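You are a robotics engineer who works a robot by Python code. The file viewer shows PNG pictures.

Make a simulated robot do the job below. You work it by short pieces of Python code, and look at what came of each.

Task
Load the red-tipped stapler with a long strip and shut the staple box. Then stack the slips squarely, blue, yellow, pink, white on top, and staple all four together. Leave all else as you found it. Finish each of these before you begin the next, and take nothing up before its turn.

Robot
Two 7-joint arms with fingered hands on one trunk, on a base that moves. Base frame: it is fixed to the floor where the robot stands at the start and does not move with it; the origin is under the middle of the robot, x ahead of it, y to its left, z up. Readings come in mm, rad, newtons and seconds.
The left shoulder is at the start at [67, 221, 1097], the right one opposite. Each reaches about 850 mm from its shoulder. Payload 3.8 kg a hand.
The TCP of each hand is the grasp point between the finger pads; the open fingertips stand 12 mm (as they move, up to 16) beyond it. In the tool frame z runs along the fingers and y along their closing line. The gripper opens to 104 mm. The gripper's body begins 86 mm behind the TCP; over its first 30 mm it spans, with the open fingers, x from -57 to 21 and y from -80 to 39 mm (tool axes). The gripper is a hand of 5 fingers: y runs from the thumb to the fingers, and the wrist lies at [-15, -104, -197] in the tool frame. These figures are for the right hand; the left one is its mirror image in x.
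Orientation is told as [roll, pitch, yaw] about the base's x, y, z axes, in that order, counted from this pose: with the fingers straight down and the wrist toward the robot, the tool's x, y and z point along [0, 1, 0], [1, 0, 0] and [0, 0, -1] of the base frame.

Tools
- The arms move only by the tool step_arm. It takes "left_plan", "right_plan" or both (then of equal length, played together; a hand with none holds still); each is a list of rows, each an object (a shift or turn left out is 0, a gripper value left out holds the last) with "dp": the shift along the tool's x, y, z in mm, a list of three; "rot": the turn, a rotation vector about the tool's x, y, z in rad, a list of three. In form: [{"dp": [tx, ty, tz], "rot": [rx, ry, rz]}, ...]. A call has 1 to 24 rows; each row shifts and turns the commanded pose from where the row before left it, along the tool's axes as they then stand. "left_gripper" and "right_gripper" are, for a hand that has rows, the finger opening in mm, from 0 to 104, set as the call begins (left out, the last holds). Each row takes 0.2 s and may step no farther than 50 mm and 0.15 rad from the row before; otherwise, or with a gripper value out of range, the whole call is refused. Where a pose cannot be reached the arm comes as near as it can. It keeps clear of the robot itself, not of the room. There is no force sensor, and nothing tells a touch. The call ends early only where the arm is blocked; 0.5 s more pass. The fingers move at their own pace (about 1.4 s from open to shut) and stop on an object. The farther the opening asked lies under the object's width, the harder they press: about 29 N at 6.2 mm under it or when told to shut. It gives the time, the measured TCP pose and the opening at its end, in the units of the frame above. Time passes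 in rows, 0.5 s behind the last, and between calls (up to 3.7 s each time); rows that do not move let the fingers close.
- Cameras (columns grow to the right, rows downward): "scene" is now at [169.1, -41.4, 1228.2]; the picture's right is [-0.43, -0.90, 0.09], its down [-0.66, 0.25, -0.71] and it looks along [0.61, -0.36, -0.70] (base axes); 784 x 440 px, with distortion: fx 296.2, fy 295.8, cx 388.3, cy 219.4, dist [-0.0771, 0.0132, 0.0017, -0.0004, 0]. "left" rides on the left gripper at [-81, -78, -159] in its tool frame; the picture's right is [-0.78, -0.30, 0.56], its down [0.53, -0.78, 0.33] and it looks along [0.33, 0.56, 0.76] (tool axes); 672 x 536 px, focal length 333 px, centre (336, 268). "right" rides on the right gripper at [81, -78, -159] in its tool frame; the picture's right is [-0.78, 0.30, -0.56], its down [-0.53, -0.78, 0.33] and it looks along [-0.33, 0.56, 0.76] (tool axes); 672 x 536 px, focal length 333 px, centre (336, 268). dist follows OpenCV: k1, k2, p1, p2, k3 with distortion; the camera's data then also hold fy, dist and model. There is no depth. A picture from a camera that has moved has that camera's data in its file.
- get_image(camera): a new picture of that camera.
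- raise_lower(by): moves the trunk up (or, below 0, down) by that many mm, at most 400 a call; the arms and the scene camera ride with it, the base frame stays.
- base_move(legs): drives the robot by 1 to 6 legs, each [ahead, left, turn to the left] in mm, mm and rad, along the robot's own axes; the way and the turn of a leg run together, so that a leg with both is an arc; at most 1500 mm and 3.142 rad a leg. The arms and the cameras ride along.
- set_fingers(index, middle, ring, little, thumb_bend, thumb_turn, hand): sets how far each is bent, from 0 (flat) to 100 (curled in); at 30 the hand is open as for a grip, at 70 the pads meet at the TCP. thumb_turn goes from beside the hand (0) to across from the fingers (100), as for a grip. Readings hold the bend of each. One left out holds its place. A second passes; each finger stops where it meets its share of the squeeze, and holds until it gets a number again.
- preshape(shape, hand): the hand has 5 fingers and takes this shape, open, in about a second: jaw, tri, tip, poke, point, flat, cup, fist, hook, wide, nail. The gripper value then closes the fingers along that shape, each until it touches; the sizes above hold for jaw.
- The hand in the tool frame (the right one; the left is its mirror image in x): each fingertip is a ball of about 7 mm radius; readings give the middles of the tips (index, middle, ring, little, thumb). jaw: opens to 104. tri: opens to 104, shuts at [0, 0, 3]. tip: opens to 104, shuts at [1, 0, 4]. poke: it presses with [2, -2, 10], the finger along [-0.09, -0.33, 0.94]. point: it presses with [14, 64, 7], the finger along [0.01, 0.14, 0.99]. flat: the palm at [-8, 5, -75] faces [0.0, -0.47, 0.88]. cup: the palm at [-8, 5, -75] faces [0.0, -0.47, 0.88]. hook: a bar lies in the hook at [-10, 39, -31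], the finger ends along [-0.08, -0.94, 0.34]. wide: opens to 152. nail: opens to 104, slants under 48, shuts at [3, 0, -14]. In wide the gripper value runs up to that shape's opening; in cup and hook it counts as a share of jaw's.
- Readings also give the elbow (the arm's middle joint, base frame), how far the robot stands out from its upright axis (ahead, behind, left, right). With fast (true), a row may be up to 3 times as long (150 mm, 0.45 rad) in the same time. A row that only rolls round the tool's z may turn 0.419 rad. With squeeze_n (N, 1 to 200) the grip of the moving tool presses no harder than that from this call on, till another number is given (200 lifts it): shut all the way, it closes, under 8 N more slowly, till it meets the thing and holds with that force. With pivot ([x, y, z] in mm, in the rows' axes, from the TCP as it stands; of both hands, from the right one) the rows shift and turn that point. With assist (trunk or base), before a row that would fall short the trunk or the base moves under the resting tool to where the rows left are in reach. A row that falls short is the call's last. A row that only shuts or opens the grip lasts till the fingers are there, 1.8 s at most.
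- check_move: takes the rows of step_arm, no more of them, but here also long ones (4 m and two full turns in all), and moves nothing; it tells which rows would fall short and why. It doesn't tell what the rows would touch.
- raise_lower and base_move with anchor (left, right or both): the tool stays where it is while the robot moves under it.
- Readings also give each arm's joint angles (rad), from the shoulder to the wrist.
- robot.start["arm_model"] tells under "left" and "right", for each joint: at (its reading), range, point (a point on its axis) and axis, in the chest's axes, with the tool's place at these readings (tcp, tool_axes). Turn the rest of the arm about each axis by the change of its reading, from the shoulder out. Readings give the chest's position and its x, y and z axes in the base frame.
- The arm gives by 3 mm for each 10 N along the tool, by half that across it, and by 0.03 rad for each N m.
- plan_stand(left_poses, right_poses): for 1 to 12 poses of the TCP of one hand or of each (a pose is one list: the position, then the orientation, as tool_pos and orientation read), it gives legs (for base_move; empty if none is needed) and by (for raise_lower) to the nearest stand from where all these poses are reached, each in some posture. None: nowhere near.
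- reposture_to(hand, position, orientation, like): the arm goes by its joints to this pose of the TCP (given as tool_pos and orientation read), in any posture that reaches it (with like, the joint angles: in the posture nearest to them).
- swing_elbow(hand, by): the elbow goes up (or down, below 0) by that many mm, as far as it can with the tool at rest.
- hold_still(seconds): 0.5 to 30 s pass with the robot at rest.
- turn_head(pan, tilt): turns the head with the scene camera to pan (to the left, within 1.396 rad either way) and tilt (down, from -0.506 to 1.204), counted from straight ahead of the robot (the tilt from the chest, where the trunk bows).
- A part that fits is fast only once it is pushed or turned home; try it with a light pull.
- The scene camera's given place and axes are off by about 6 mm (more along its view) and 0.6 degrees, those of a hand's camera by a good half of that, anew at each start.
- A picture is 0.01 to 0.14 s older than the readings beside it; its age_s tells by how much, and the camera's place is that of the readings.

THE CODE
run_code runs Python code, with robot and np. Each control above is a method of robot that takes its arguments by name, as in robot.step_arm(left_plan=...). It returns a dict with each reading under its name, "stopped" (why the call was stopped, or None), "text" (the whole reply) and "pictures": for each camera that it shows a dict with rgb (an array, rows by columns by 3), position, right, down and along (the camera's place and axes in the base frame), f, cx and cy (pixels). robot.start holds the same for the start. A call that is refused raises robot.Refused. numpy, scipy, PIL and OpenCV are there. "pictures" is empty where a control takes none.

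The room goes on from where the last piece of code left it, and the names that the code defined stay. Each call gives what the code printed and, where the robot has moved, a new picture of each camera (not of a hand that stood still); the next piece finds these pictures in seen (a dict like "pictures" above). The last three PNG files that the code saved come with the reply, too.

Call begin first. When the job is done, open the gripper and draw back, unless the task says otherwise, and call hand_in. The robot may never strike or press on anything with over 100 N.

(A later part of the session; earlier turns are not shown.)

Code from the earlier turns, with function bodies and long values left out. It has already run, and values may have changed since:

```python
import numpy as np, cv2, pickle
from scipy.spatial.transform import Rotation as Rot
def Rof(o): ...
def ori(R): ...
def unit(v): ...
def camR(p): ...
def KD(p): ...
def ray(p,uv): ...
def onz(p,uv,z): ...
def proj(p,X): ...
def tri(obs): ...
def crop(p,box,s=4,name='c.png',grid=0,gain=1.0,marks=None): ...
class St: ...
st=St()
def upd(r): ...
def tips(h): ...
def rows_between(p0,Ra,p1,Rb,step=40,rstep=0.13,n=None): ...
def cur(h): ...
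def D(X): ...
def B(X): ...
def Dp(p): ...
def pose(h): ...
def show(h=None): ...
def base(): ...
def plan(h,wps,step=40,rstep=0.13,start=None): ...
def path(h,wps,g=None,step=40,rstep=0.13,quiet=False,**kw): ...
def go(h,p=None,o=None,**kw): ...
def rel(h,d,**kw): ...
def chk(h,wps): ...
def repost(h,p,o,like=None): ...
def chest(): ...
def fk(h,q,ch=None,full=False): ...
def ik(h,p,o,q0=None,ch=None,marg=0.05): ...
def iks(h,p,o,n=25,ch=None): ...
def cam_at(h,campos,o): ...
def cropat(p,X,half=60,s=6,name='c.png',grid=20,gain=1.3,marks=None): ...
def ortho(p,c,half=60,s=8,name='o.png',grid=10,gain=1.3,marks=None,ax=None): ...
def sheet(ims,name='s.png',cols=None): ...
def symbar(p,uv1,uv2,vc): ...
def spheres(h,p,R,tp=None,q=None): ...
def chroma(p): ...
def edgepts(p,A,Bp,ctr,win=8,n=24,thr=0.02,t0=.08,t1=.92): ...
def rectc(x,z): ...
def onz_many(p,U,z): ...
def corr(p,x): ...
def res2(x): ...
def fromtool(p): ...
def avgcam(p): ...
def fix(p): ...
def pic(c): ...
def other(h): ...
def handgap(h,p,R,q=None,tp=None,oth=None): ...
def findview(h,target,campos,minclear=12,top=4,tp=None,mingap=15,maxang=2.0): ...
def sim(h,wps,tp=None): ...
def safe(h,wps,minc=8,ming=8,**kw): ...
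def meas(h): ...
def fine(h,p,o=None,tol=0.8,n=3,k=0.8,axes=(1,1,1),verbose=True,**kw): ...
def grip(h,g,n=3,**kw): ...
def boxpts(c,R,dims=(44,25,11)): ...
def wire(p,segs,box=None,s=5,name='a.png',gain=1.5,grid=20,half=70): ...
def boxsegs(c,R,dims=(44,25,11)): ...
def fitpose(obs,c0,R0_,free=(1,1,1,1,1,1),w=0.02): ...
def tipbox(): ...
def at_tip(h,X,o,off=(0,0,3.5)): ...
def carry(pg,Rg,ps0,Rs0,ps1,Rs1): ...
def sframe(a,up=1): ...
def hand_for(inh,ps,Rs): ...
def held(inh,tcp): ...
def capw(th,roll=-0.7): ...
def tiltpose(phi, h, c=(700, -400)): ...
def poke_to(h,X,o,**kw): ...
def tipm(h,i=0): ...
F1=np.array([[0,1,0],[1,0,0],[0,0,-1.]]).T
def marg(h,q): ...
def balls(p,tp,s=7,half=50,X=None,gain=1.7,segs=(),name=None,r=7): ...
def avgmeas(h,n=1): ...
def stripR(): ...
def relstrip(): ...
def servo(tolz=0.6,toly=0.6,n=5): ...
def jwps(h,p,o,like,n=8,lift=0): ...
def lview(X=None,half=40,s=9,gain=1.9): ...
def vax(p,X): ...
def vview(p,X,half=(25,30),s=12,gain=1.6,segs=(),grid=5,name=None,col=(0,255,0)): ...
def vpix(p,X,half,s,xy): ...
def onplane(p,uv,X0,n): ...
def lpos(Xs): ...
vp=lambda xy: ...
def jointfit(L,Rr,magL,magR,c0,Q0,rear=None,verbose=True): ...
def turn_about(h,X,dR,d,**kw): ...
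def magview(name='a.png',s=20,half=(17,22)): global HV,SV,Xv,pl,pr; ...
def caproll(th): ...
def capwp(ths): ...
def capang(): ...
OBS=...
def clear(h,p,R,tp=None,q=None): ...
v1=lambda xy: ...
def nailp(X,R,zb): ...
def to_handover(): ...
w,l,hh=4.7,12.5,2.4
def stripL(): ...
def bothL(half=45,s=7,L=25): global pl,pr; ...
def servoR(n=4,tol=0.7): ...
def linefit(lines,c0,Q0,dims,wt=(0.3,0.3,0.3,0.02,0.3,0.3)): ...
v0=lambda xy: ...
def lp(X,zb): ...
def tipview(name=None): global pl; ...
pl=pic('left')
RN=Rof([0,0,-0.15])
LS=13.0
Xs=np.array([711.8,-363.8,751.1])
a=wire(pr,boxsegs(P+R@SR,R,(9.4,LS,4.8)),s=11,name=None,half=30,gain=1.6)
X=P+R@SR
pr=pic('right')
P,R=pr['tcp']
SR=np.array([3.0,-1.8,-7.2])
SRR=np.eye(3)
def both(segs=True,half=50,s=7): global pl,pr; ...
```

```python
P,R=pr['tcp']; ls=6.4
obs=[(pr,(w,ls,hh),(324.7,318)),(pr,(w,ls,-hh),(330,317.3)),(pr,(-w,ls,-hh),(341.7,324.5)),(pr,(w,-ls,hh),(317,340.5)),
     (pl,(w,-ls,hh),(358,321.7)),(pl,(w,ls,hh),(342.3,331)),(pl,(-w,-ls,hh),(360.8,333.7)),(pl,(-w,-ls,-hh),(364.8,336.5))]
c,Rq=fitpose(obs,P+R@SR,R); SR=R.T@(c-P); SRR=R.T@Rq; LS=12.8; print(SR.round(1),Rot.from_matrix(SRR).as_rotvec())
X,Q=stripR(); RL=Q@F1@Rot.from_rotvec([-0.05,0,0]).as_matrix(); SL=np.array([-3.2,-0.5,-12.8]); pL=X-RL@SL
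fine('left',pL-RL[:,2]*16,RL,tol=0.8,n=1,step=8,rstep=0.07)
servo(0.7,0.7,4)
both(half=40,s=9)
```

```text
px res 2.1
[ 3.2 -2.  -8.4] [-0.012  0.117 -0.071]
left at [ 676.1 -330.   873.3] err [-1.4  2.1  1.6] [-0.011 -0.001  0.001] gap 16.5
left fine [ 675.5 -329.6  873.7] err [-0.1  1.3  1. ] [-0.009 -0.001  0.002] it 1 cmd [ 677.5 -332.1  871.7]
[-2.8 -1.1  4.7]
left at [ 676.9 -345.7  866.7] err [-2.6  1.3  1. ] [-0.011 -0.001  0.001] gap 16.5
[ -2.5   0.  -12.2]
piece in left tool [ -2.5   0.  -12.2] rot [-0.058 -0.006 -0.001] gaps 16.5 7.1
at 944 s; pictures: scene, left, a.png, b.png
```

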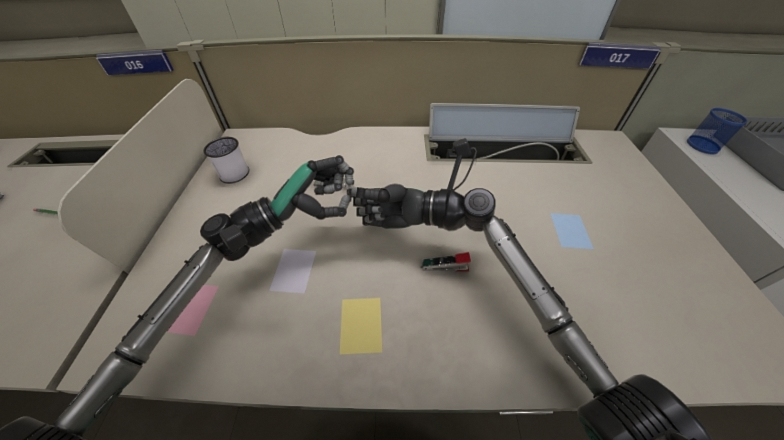

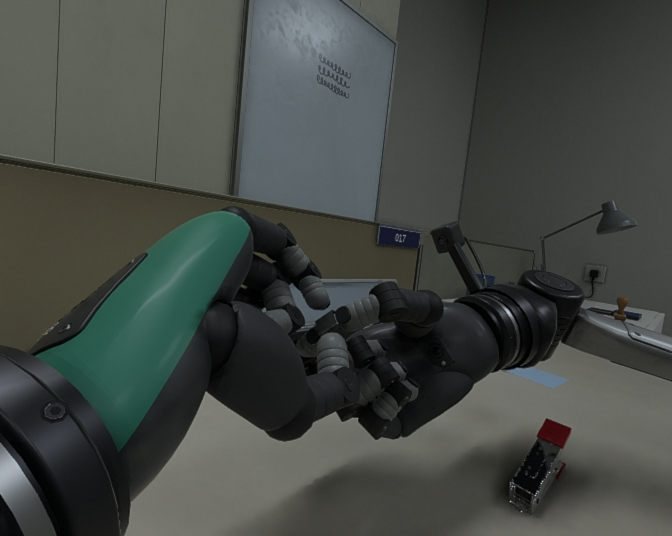

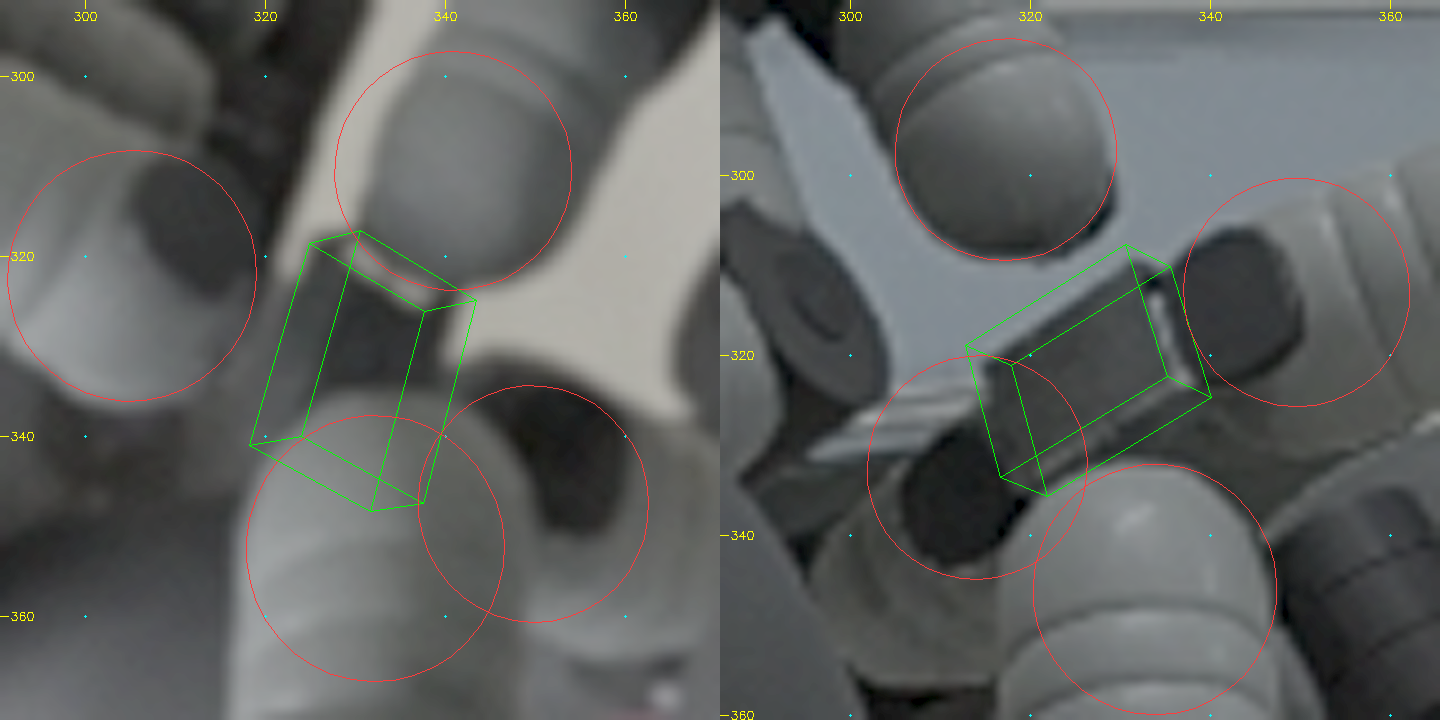

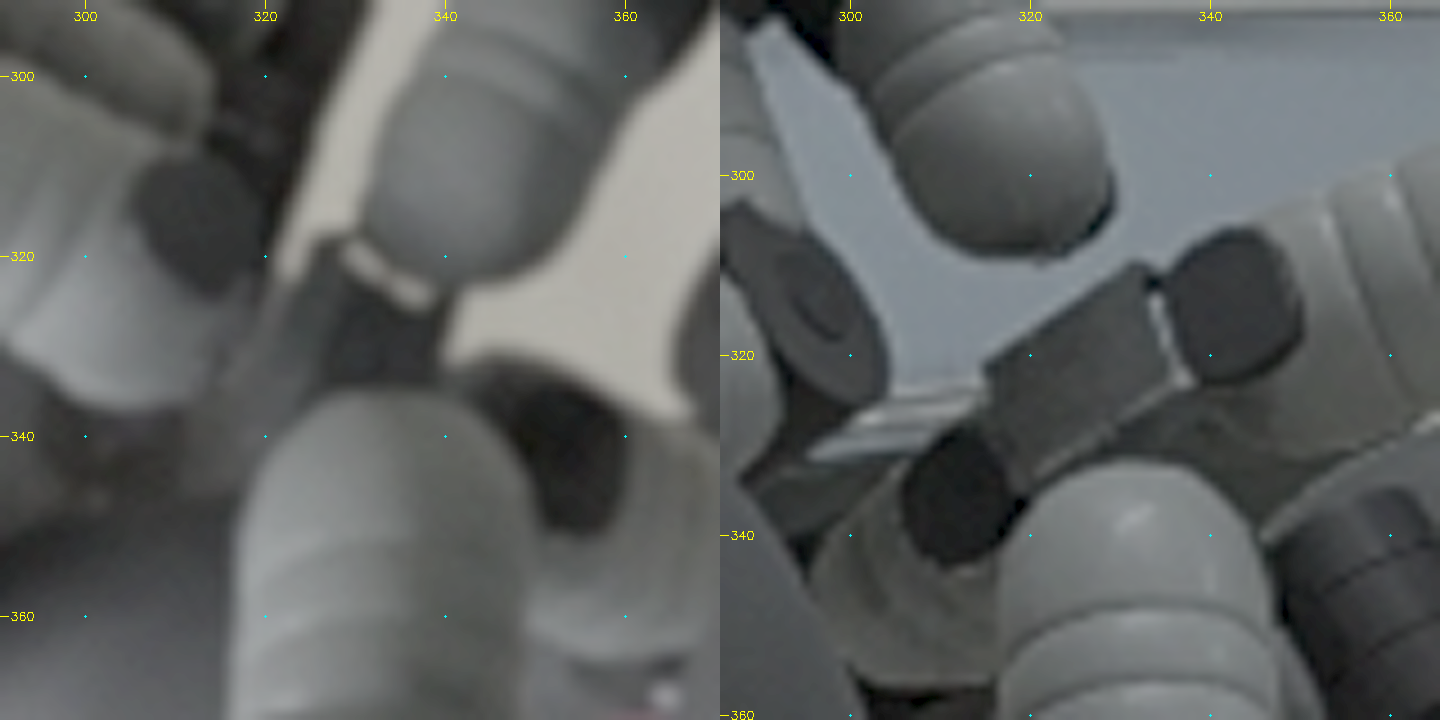

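```python
Rl=cur('left')[1]; rel('left',Rl@np.array([0.4,0,1.0]),quiet=True); print(relstrip()[0].round(1))
grip('left',0,5,squeeze_n=3)
both(half=40,s=9)
```

```text
[ -4.9  -0.2 -12.7]
left gap 6.4 idx [-2.5, 9.8, -13.2] thumb [-3.3, -12.0, -14.5] pos [ 678.4 -346.6  865.4]
piece in left tool [ -4.3  -0.1 -13.3] rot [-0.058 -0.006 -0.002] gaps 6.4 7.2
at 948 s; pictures: scene, left, a.png, b.png
```

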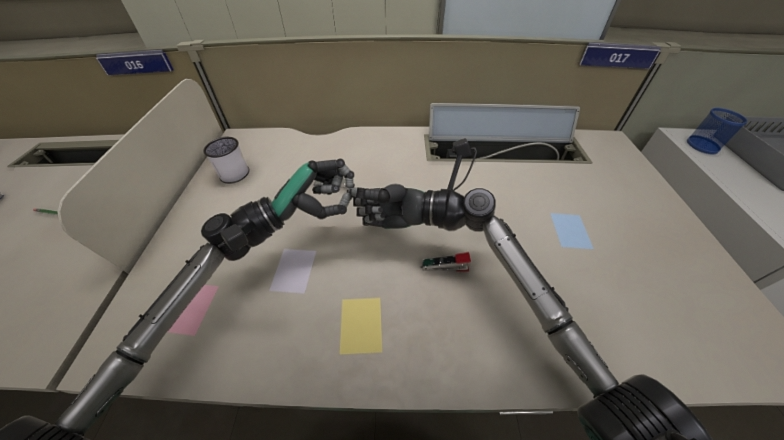

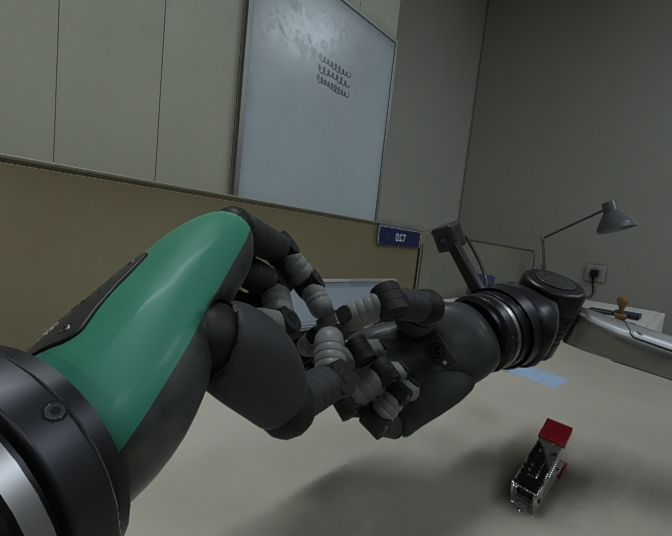

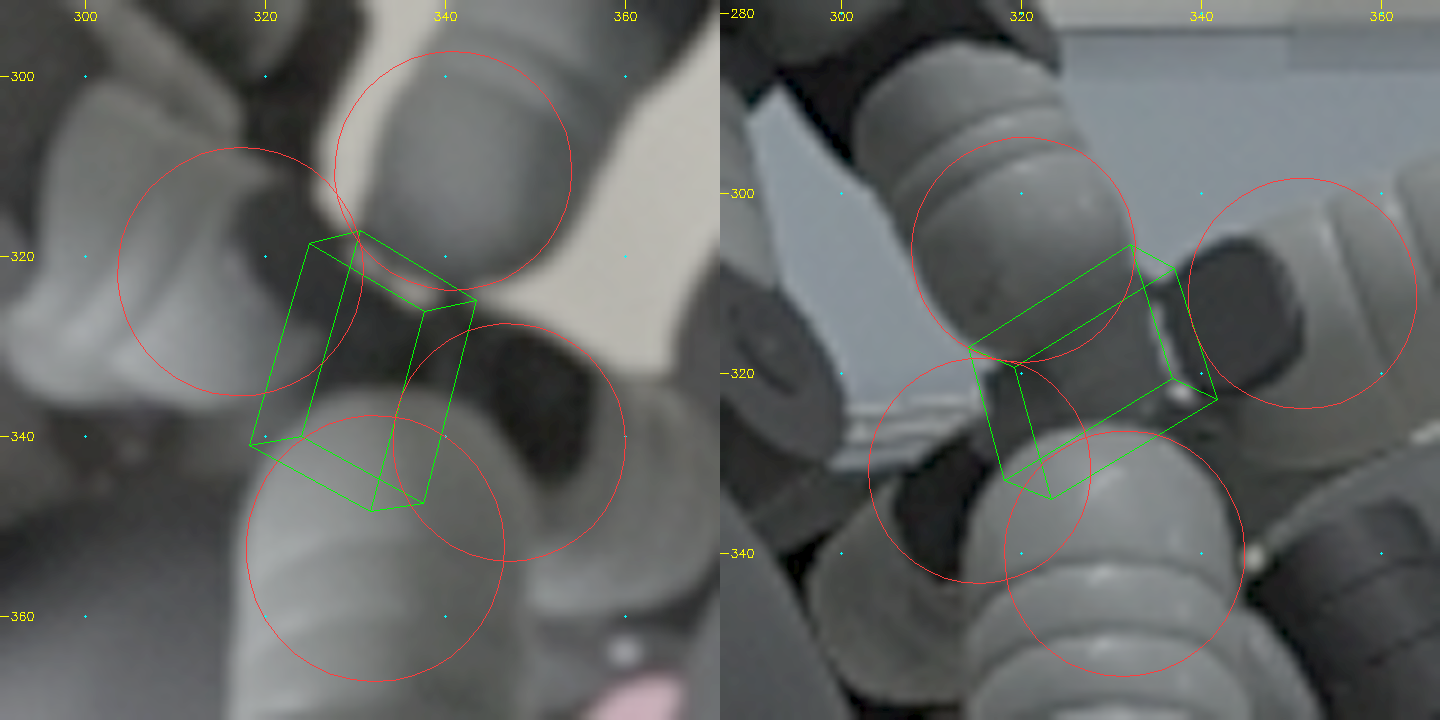

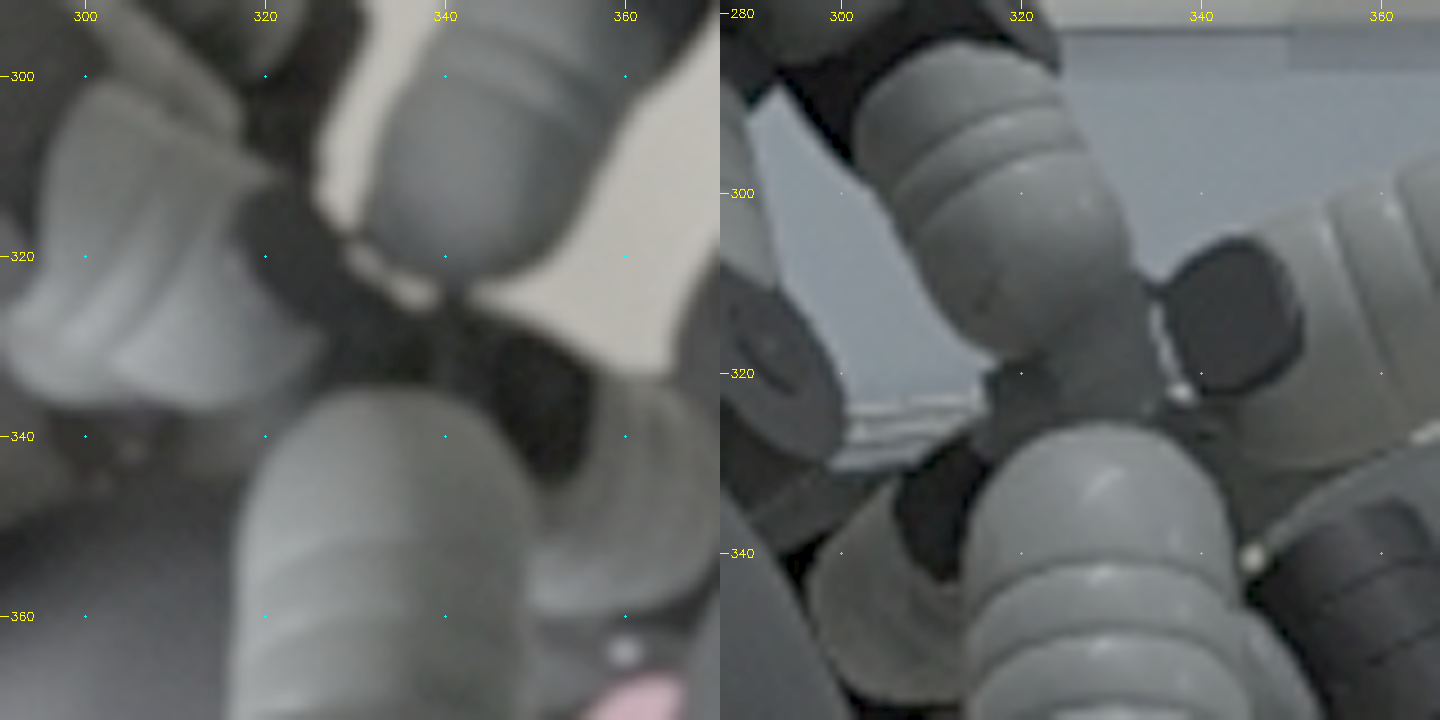

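```python
grip('right',24,3); print(st.r['left_finger_gap'])
rel('right',-cur('right')[1][:,2]*30,step=6,quiet=True)
pl=pic('left'); pr=pic('right'); Pl,Rl=pl['tcp']; X=Pl+Rl@np.array([-3,-1.5,-13])
sheet([cropat(pr,X,30,11,None,10,1.8),cropat(pl,X,30,11,None,10,1.8)],'a.png')
if st.r['left_finger_gap']>4:
    ok=safe('right',[((660,-480,900),None),((680,-620,880),Rof([0.5,-0.2,0.4]))],minc=15,ming=5)
    W=jwps('left',np.array([690,-300,790]),Rof([0,-0.05,0]),[0.55,0.46,-0.65,1.93,0.08,-1.33,0.76],lift=10)
    ok=safe('left',W,minc=20,ming=20,rstep=0.11)
upd(robot.preshape(shape='poke',hand='right')); upd(robot.hold_still(seconds=1)); print(st.r['right_fingertips'][0],st.r['left_finger_gap'])
```

```text
right gap 23.3 idx [2.4, 18.9, -14.0] thumb [2.8, -20.0, -15.0] pos [ 670.8 -326.7  871.6]
0.1
[3.2, -1.5, 3.5] 0.1
at 954 s; pictures: scene, right, left, a.png
```

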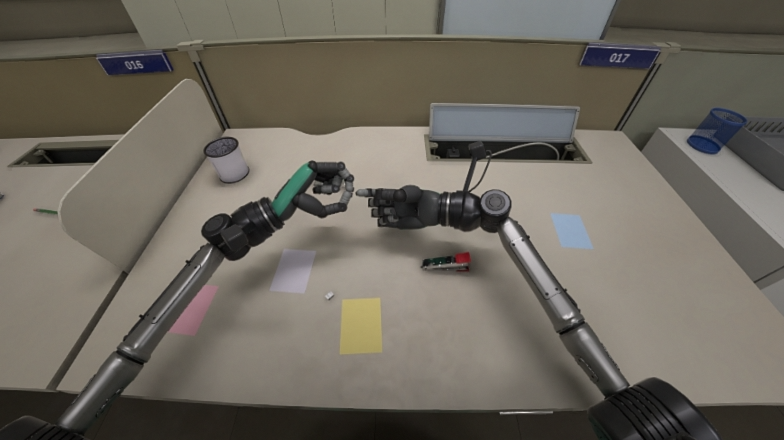

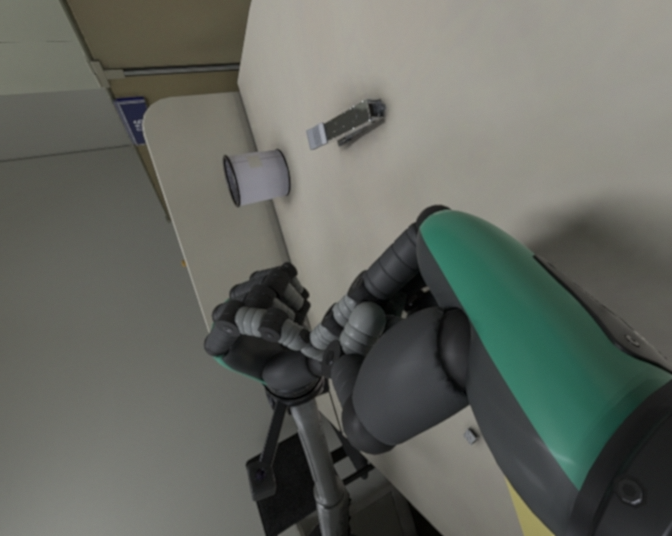

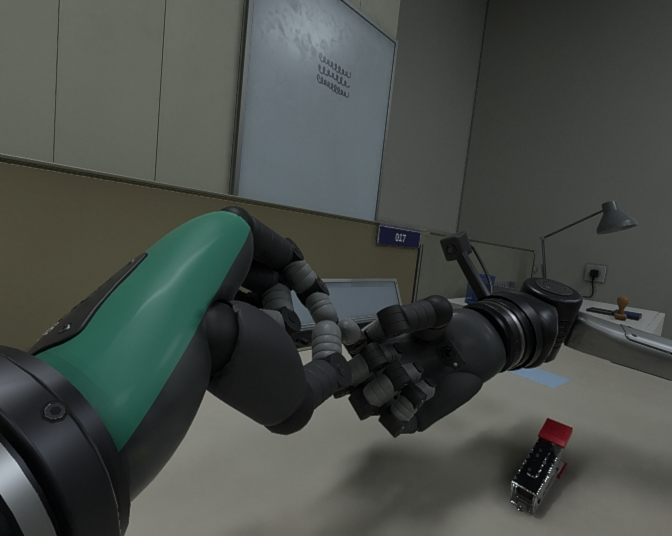

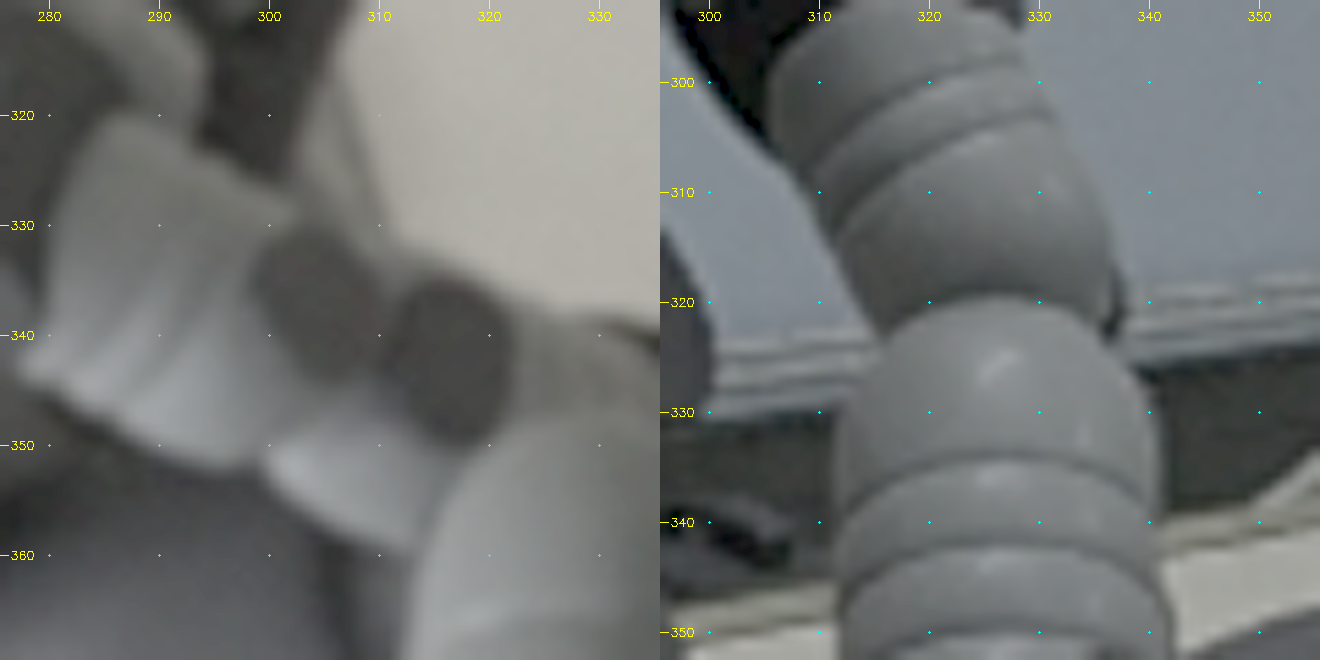

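```python
pS=pic('scene'); Xs=onz(pS,(329,296),752); print(Xs)
rel('right',-cur('right')[1][:,2]*30,step=10,quiet=True)
ok=safe('right',[((660,-480,900),None),((680,-620,880),Rof([0.5,-0.2,0.4]))],minc=15,ming=5)
W=jwps('left',np.array([Xs[0]+45,Xs[1]+55,800]),Rof([0,-0.1,0]),[0.55,0.46,-0.65,1.93,0.08,-1.33,0.76],lift=10)
ok=safe('left',W,minc=20,ming=20,rstep=0.12)
pl=pic('left')
vview(pl,Xs,(22,20),18,gain=1.6,name='a.png');
```

```text
[ 537.521 -300.646  752.   ]
right at [ 683.  -382.4  854.4] err [4.2 1.1 1.7] [ 0.001 -0.001  0.   ] gap 0.3
right at [ 682.4 -620.2  880.3] err [ 2.4 -0.2  0.3] [-0.007 -0.009 -0.   ] gap 0.3
left at [ 580.6 -244.3  799.4] err [-1.9  1.3 -0.6] [-0.012  0.    -0.001] gap 0.1
at 963 s; pictures: scene, right, left, a.png
```

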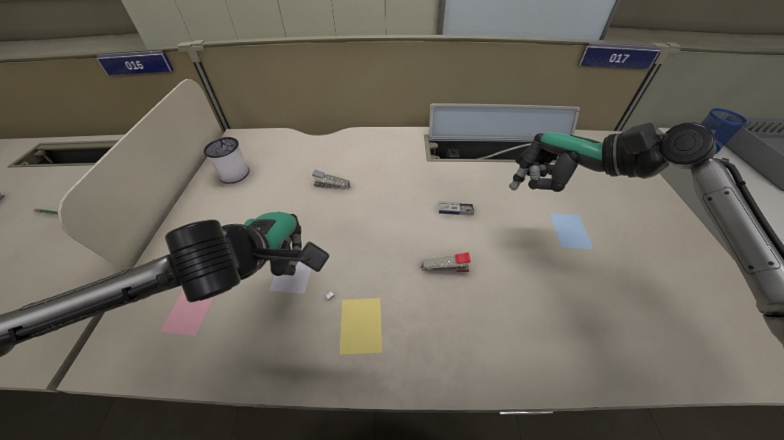

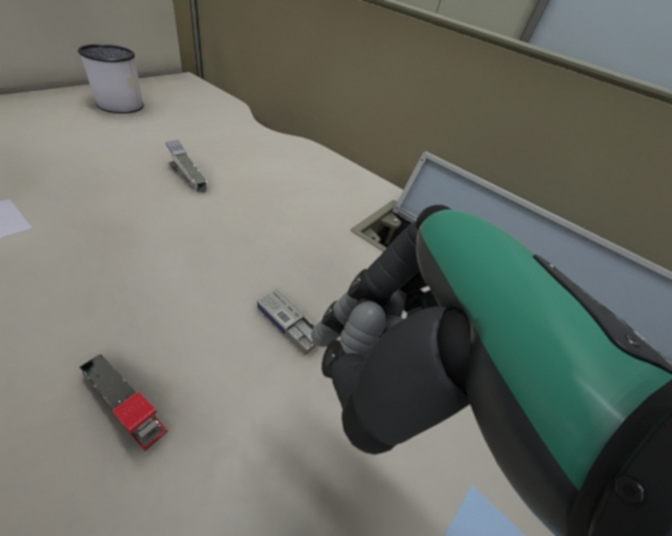

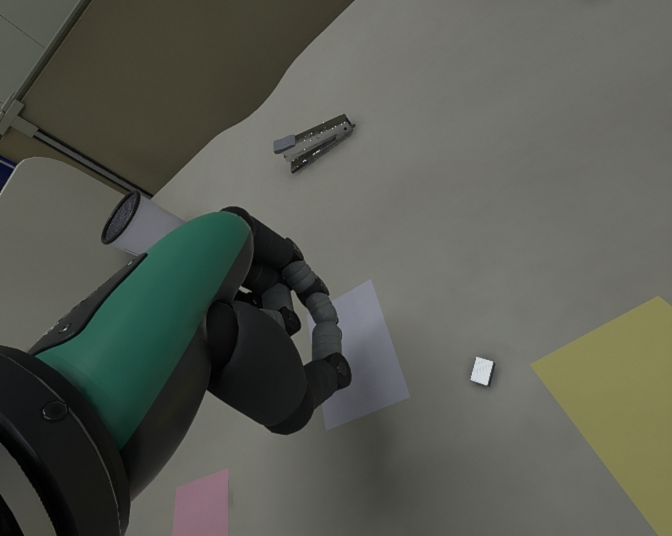

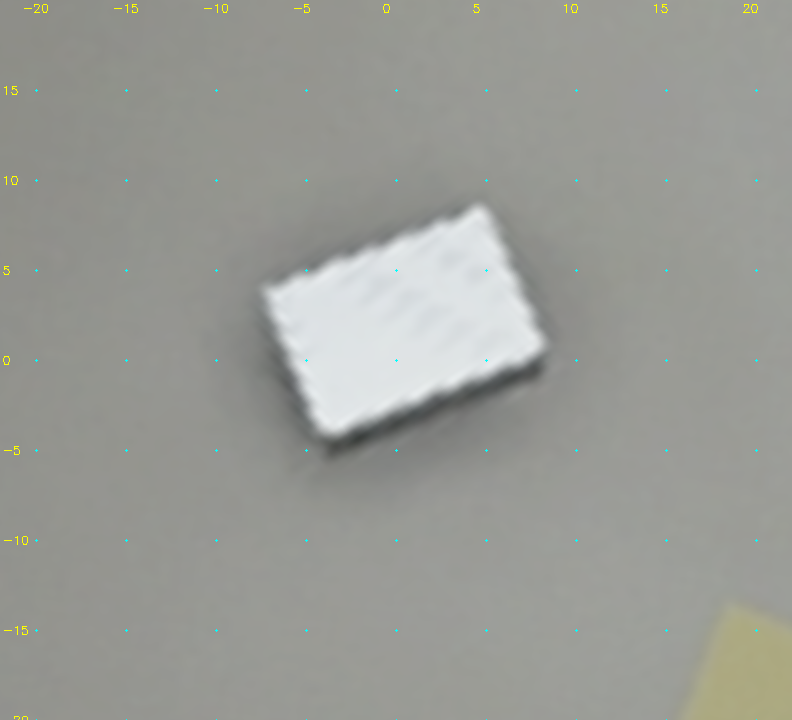

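```python
Cs=np.array([onz(pl,vpix(pl,Xs,(22,20),18,xy),754.4) for xy in ((262,288),(485,203),(549,349),(323,440))])
cS=Cs.mean(0); e=(Cs[1]-Cs[0]+Cs[2]-Cs[3])/2; yS=np.arctan2(e[1],e[0]); print(cS,yS,np.linalg.norm(e),np.linalg.norm(Cs[2]-Cs[1]))
oP=[0.1,-0.35,0]; tipR=np.array(st.r['right_fingertips'][0]); print(tipR)
def rp(X): return np.array(X,float)-Rof(oP)@tipR
IGN={'box'}
ok=safe('right',[(rp((737,-590,830)),Rof(oP)),(rp((737,-600,790)),None)],minc=15,ming=20)
pr=pic('right'); a=ortho(pr,(742,-565,759.5),(24,20),14,None,5,1.6)
V=findview('left',(737,-570,758),(620,-560,860),minclear=25,maxang=2.0,mingap=25,top=3)
for v in V: print(v)
sheet([a],'a.png')
```

```text
[ 539.22  -300.389  754.4  ] -0.7425284588229112 13.3533025726182 9.113177770884576
[ 3.  -0.3  2.4]
right at [ 738.5 -604.3  793.5] err [ 2.  -1.1  1.4] [ 0.002 -0.001  0.001] gap 0.3
at 966 s; pictures: scene, right, a.png
```

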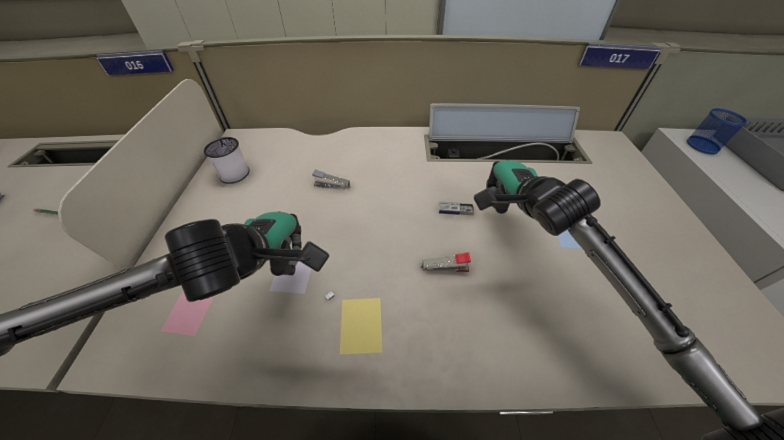

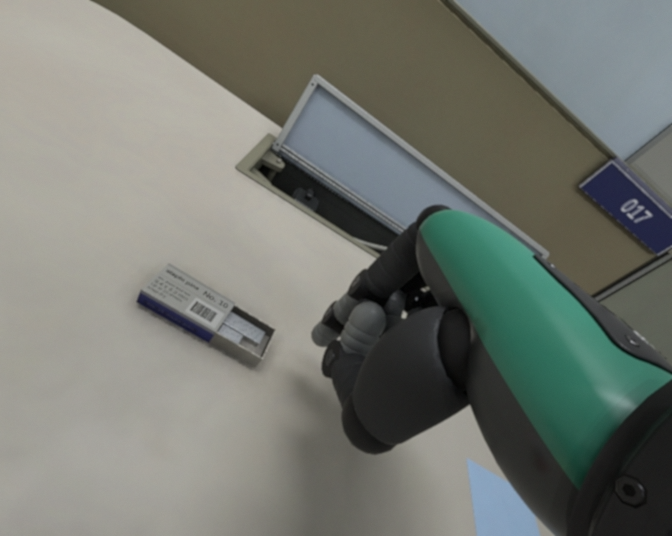

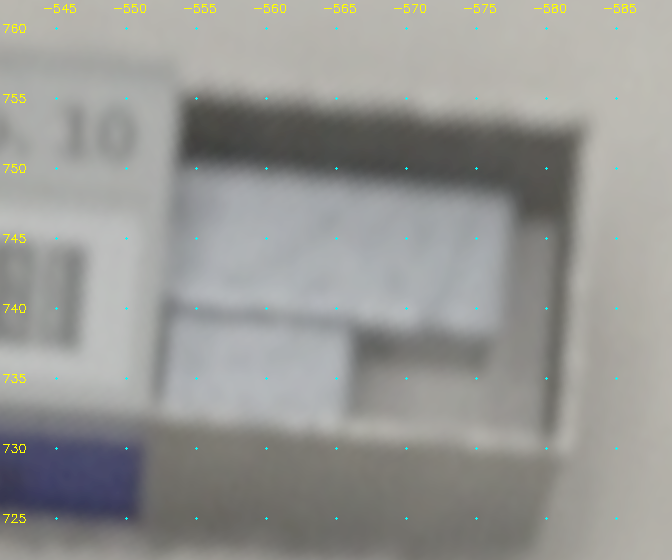

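```python
import inspect
show()
print(OBS,IGN)
pr=pic('right'); pl=pic('left'); psn=pic('scene')
print(pr.keys())
```

```text
left [ 580.4 -243.9  799.7] [-0.014 -0.096 -0.003] gap 0.1 nail q [ 0.87  1.12 -1.06  2.38  0.41 -1.31  1.23] elb [297.  61. 989.]
right [ 738.5 -604.3  793.5] [ 0.102 -0.351 -0.   ] gap 0.3 poke q [ 0.47  0.62 -0.4   1.92  0.23 -0.97  0.66] elb [ 289. -794.  868.]
{'grey': ((835, -295, 750), (865, -200, 790)), 'red': ((588, -552, 750), (611, -462, 789)), 'box': ((728, -583, 750), (762, -505, 762)), 'cup': ((1000, 10, 750), (1100, 110, 860))} {'box'}
dict_keys(['position', 'right', 'down', 'along', 'f', 'cx', 'cy', 'age_s', 'rgb', 'desk', 'cam', 'id', 'poses', 'tips', 'ft', 'fixed', 'tcp'])
at 966 s; pictures: none, as the robot has not moved
```

```python
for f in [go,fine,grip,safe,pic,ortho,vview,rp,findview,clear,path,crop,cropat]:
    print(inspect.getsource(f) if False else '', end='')
from PIL import Image
Image.fromarray(psn['rgb']).save('sc.png')
Image.fromarray(pr['rgb']).save('r.png')
ortho(pr,(742,-560,760),half=40,s=10,name='o.png')
```

```text
at 966 s; pictures: sc.png, r.png, o.png
```

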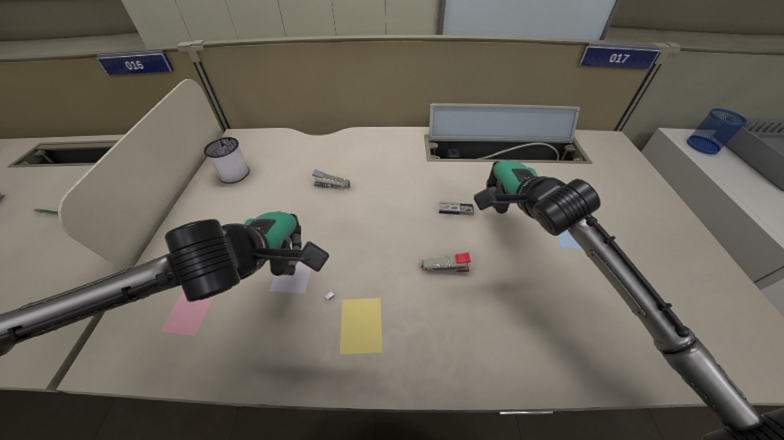

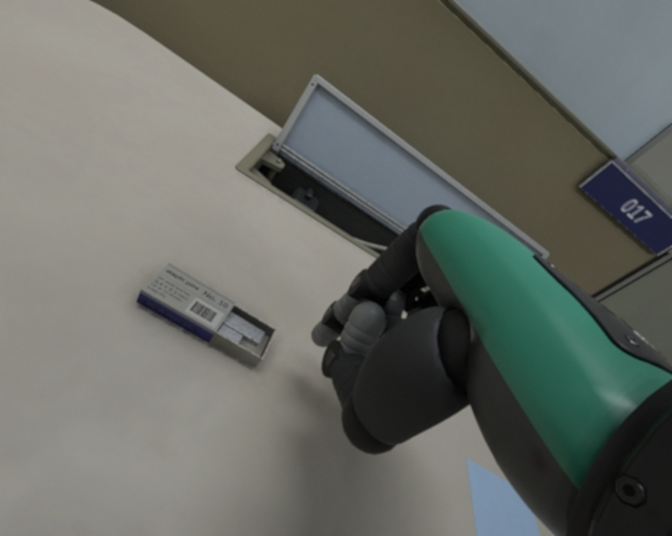

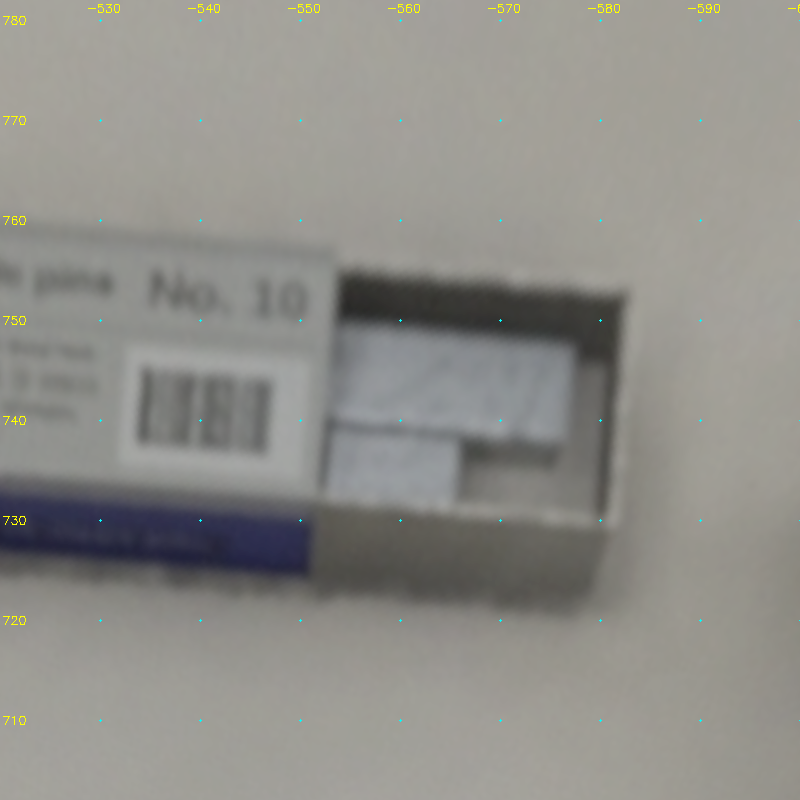

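```python
print(tipR, oP, rp(np.array([738,-573.5,775.])))
go('right',rp(np.array([738,-573.8,772.])),oP,step=15)
fine('right',rp(np.array([738,-573.8,768.])),oP,tol=0.5,n=4)
print(tips('right')[0])
pr=pic('right')
ortho(pr,(742,-565,760),half=30,s=12,name='o.png')
cropat(pr,(740,-570,760),half=70,s=6,name='c.png',grid=0)
```

```text
[ 3.  -0.3  2.4] [0.1, -0.35, 0] [ 737.566 -576.725  777.065]
right at [ 739.  -576.6  773.9] err [ 1.4  0.4 -0.2] [0.001 0.    0.002] gap 0.3
right at [ 739.1 -576.1  771.2] err [ 3.  -0.1  1.3] [0.001 0.    0.002] gap 0.3
right at [ 739.1 -576.8  771.2] err [3.5 0.2 1.8] [ 0.001 -0.002 -0.002] gap 0.3
right fine [ 736.8 -576.5  770.1] err [-0.7  0.5  0. ] [ 0.003 -0.001  0.001] it 4 cmd [ 735.3 -577.1  768.8]
[ 737.5   -573.829  768.048]
at 970 s; pictures: scene, right, o.png, c.png
```

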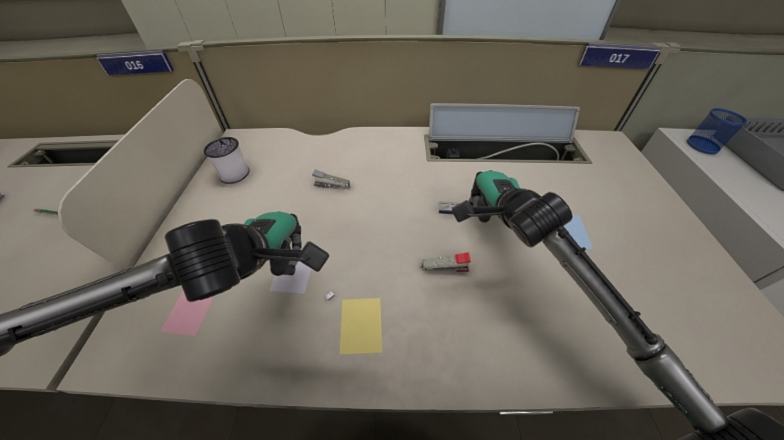

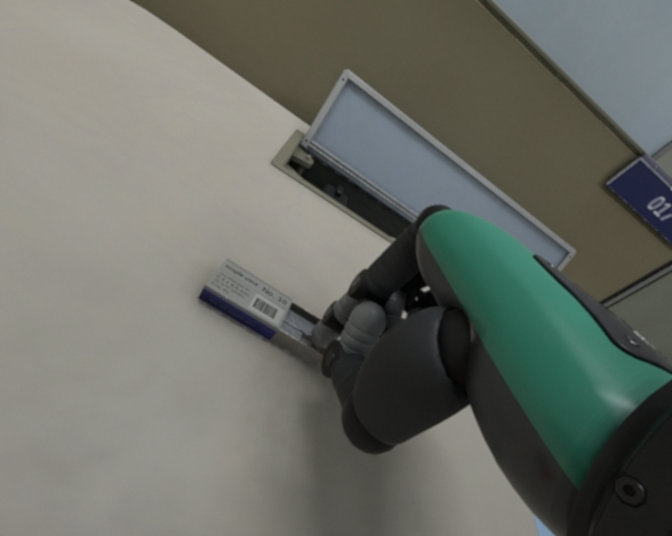

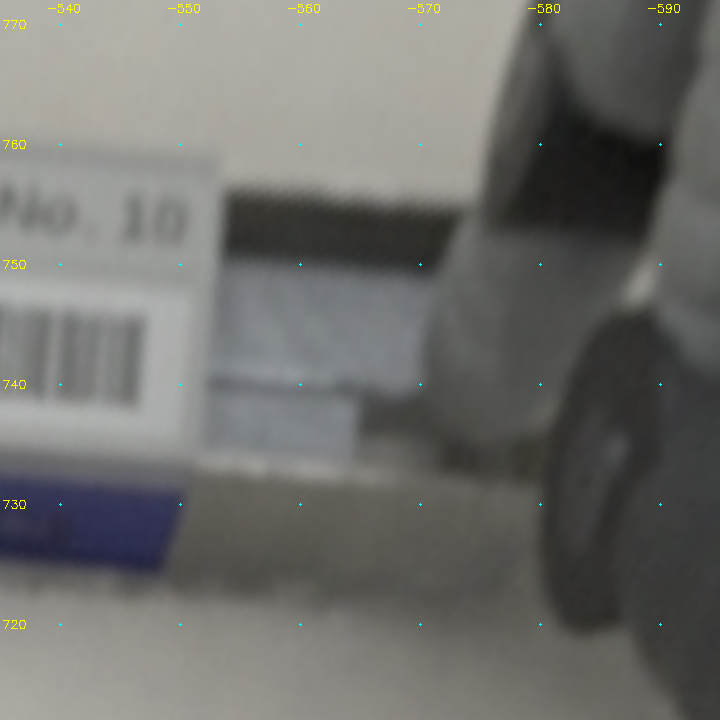

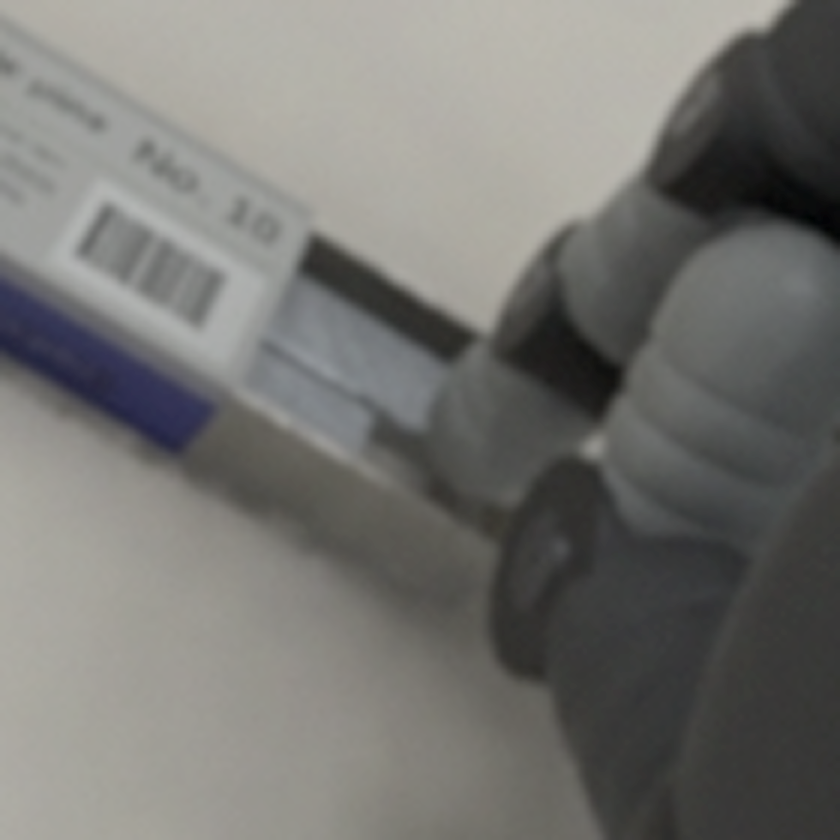

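```python
rel('right',[0.8,1.0,-3.5],step=2); print(tips('right')[0])
rel('right',[0,0.5,-3.0],step=1.5); print(tips('right')[0])
pr=pic('right')
ortho(pr,(742,-565,760),half=30,s=12,name='o.png')
cropat(pr,(740,-570,760),half=70,s=6,name='c.png',grid=0)
```

```text
right at [ 738.1 -577.1  765.6] err [ 2.  -0.9  0.3] [ 0.004 -0.001  0.   ] gap 0.3
[ 738.544 -573.827  763.548]
right at [ 738.4 -576.6  765.3] err [ 2.4 -1.   3. ] [ 0.004 -0.003  0.001] gap 0.3
[ 739.986 -573.929  762.848]
at 971 s; pictures: scene, right, o.png, c.png
```

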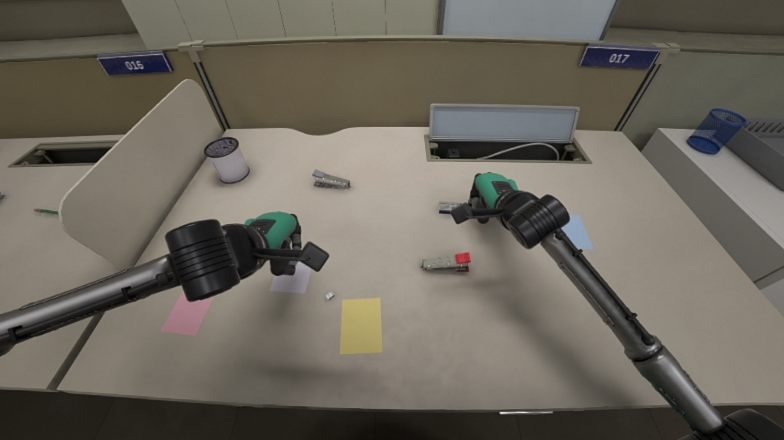

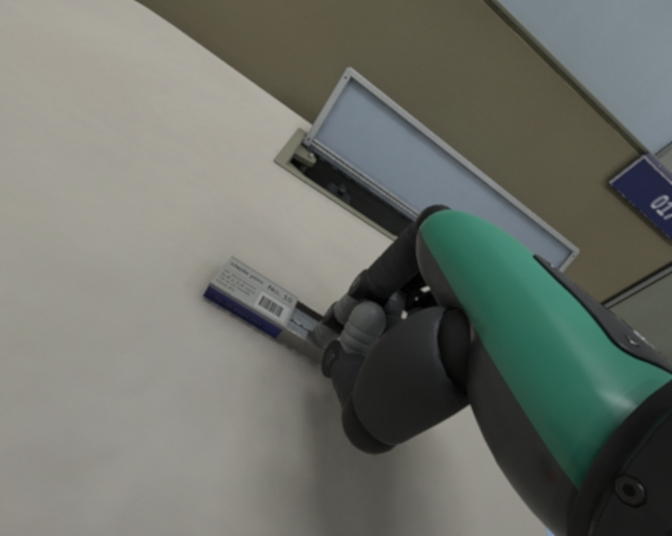

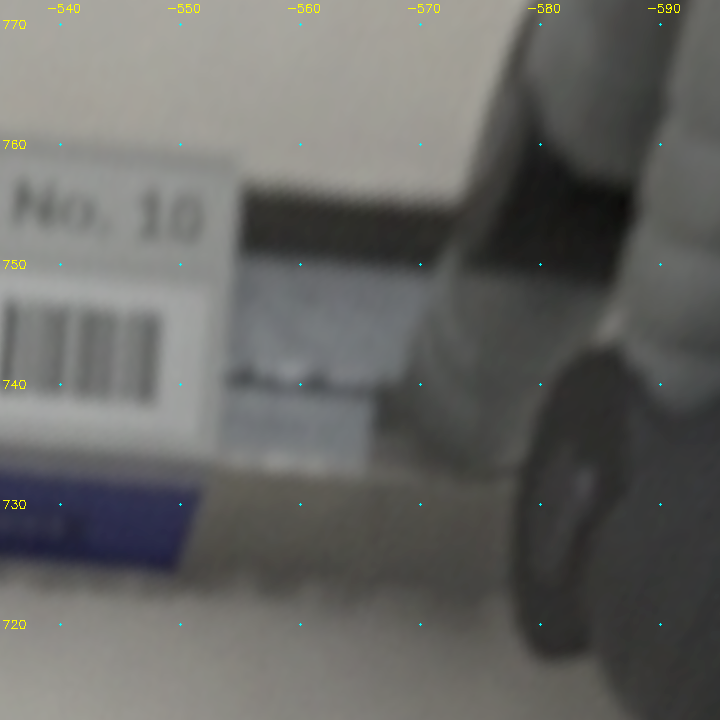

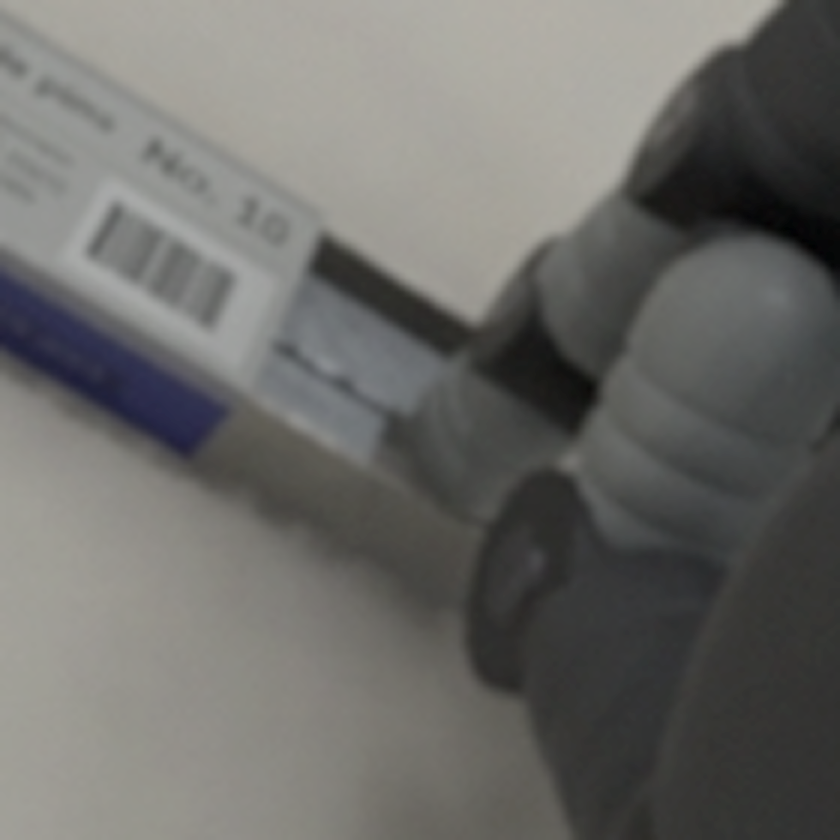

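```python
rel('right',[-0.5,2.5,1.5],step=1.5); print(tips('right')[0])
pa=pic('right')
rel('right',[0.3,3.5,0],step=1.5); print(tips('right')[0])
pr=pic('right')
ia=ortho(pa,(742,-565,760),half=25,s=12,name='o1.png')
ib=ortho(pr,(742,-565,760),half=25,s=12,name='o2.png')
```

```text
right at [ 737.4 -573.4  765.2] err [ 1.8 -0.3  1.4] [ 0.003 -0.     0.001] gap 0.3
[ 738.96  -570.705  762.741]
right at [ 736.6 -569.6  765.2] err [0.7 0.  1.4] [ 0. -0. -0.] gap 0.3
[ 735.532 -565.958  763.391]
at 973 s; pictures: scene, right, o1.png, o2.png
```

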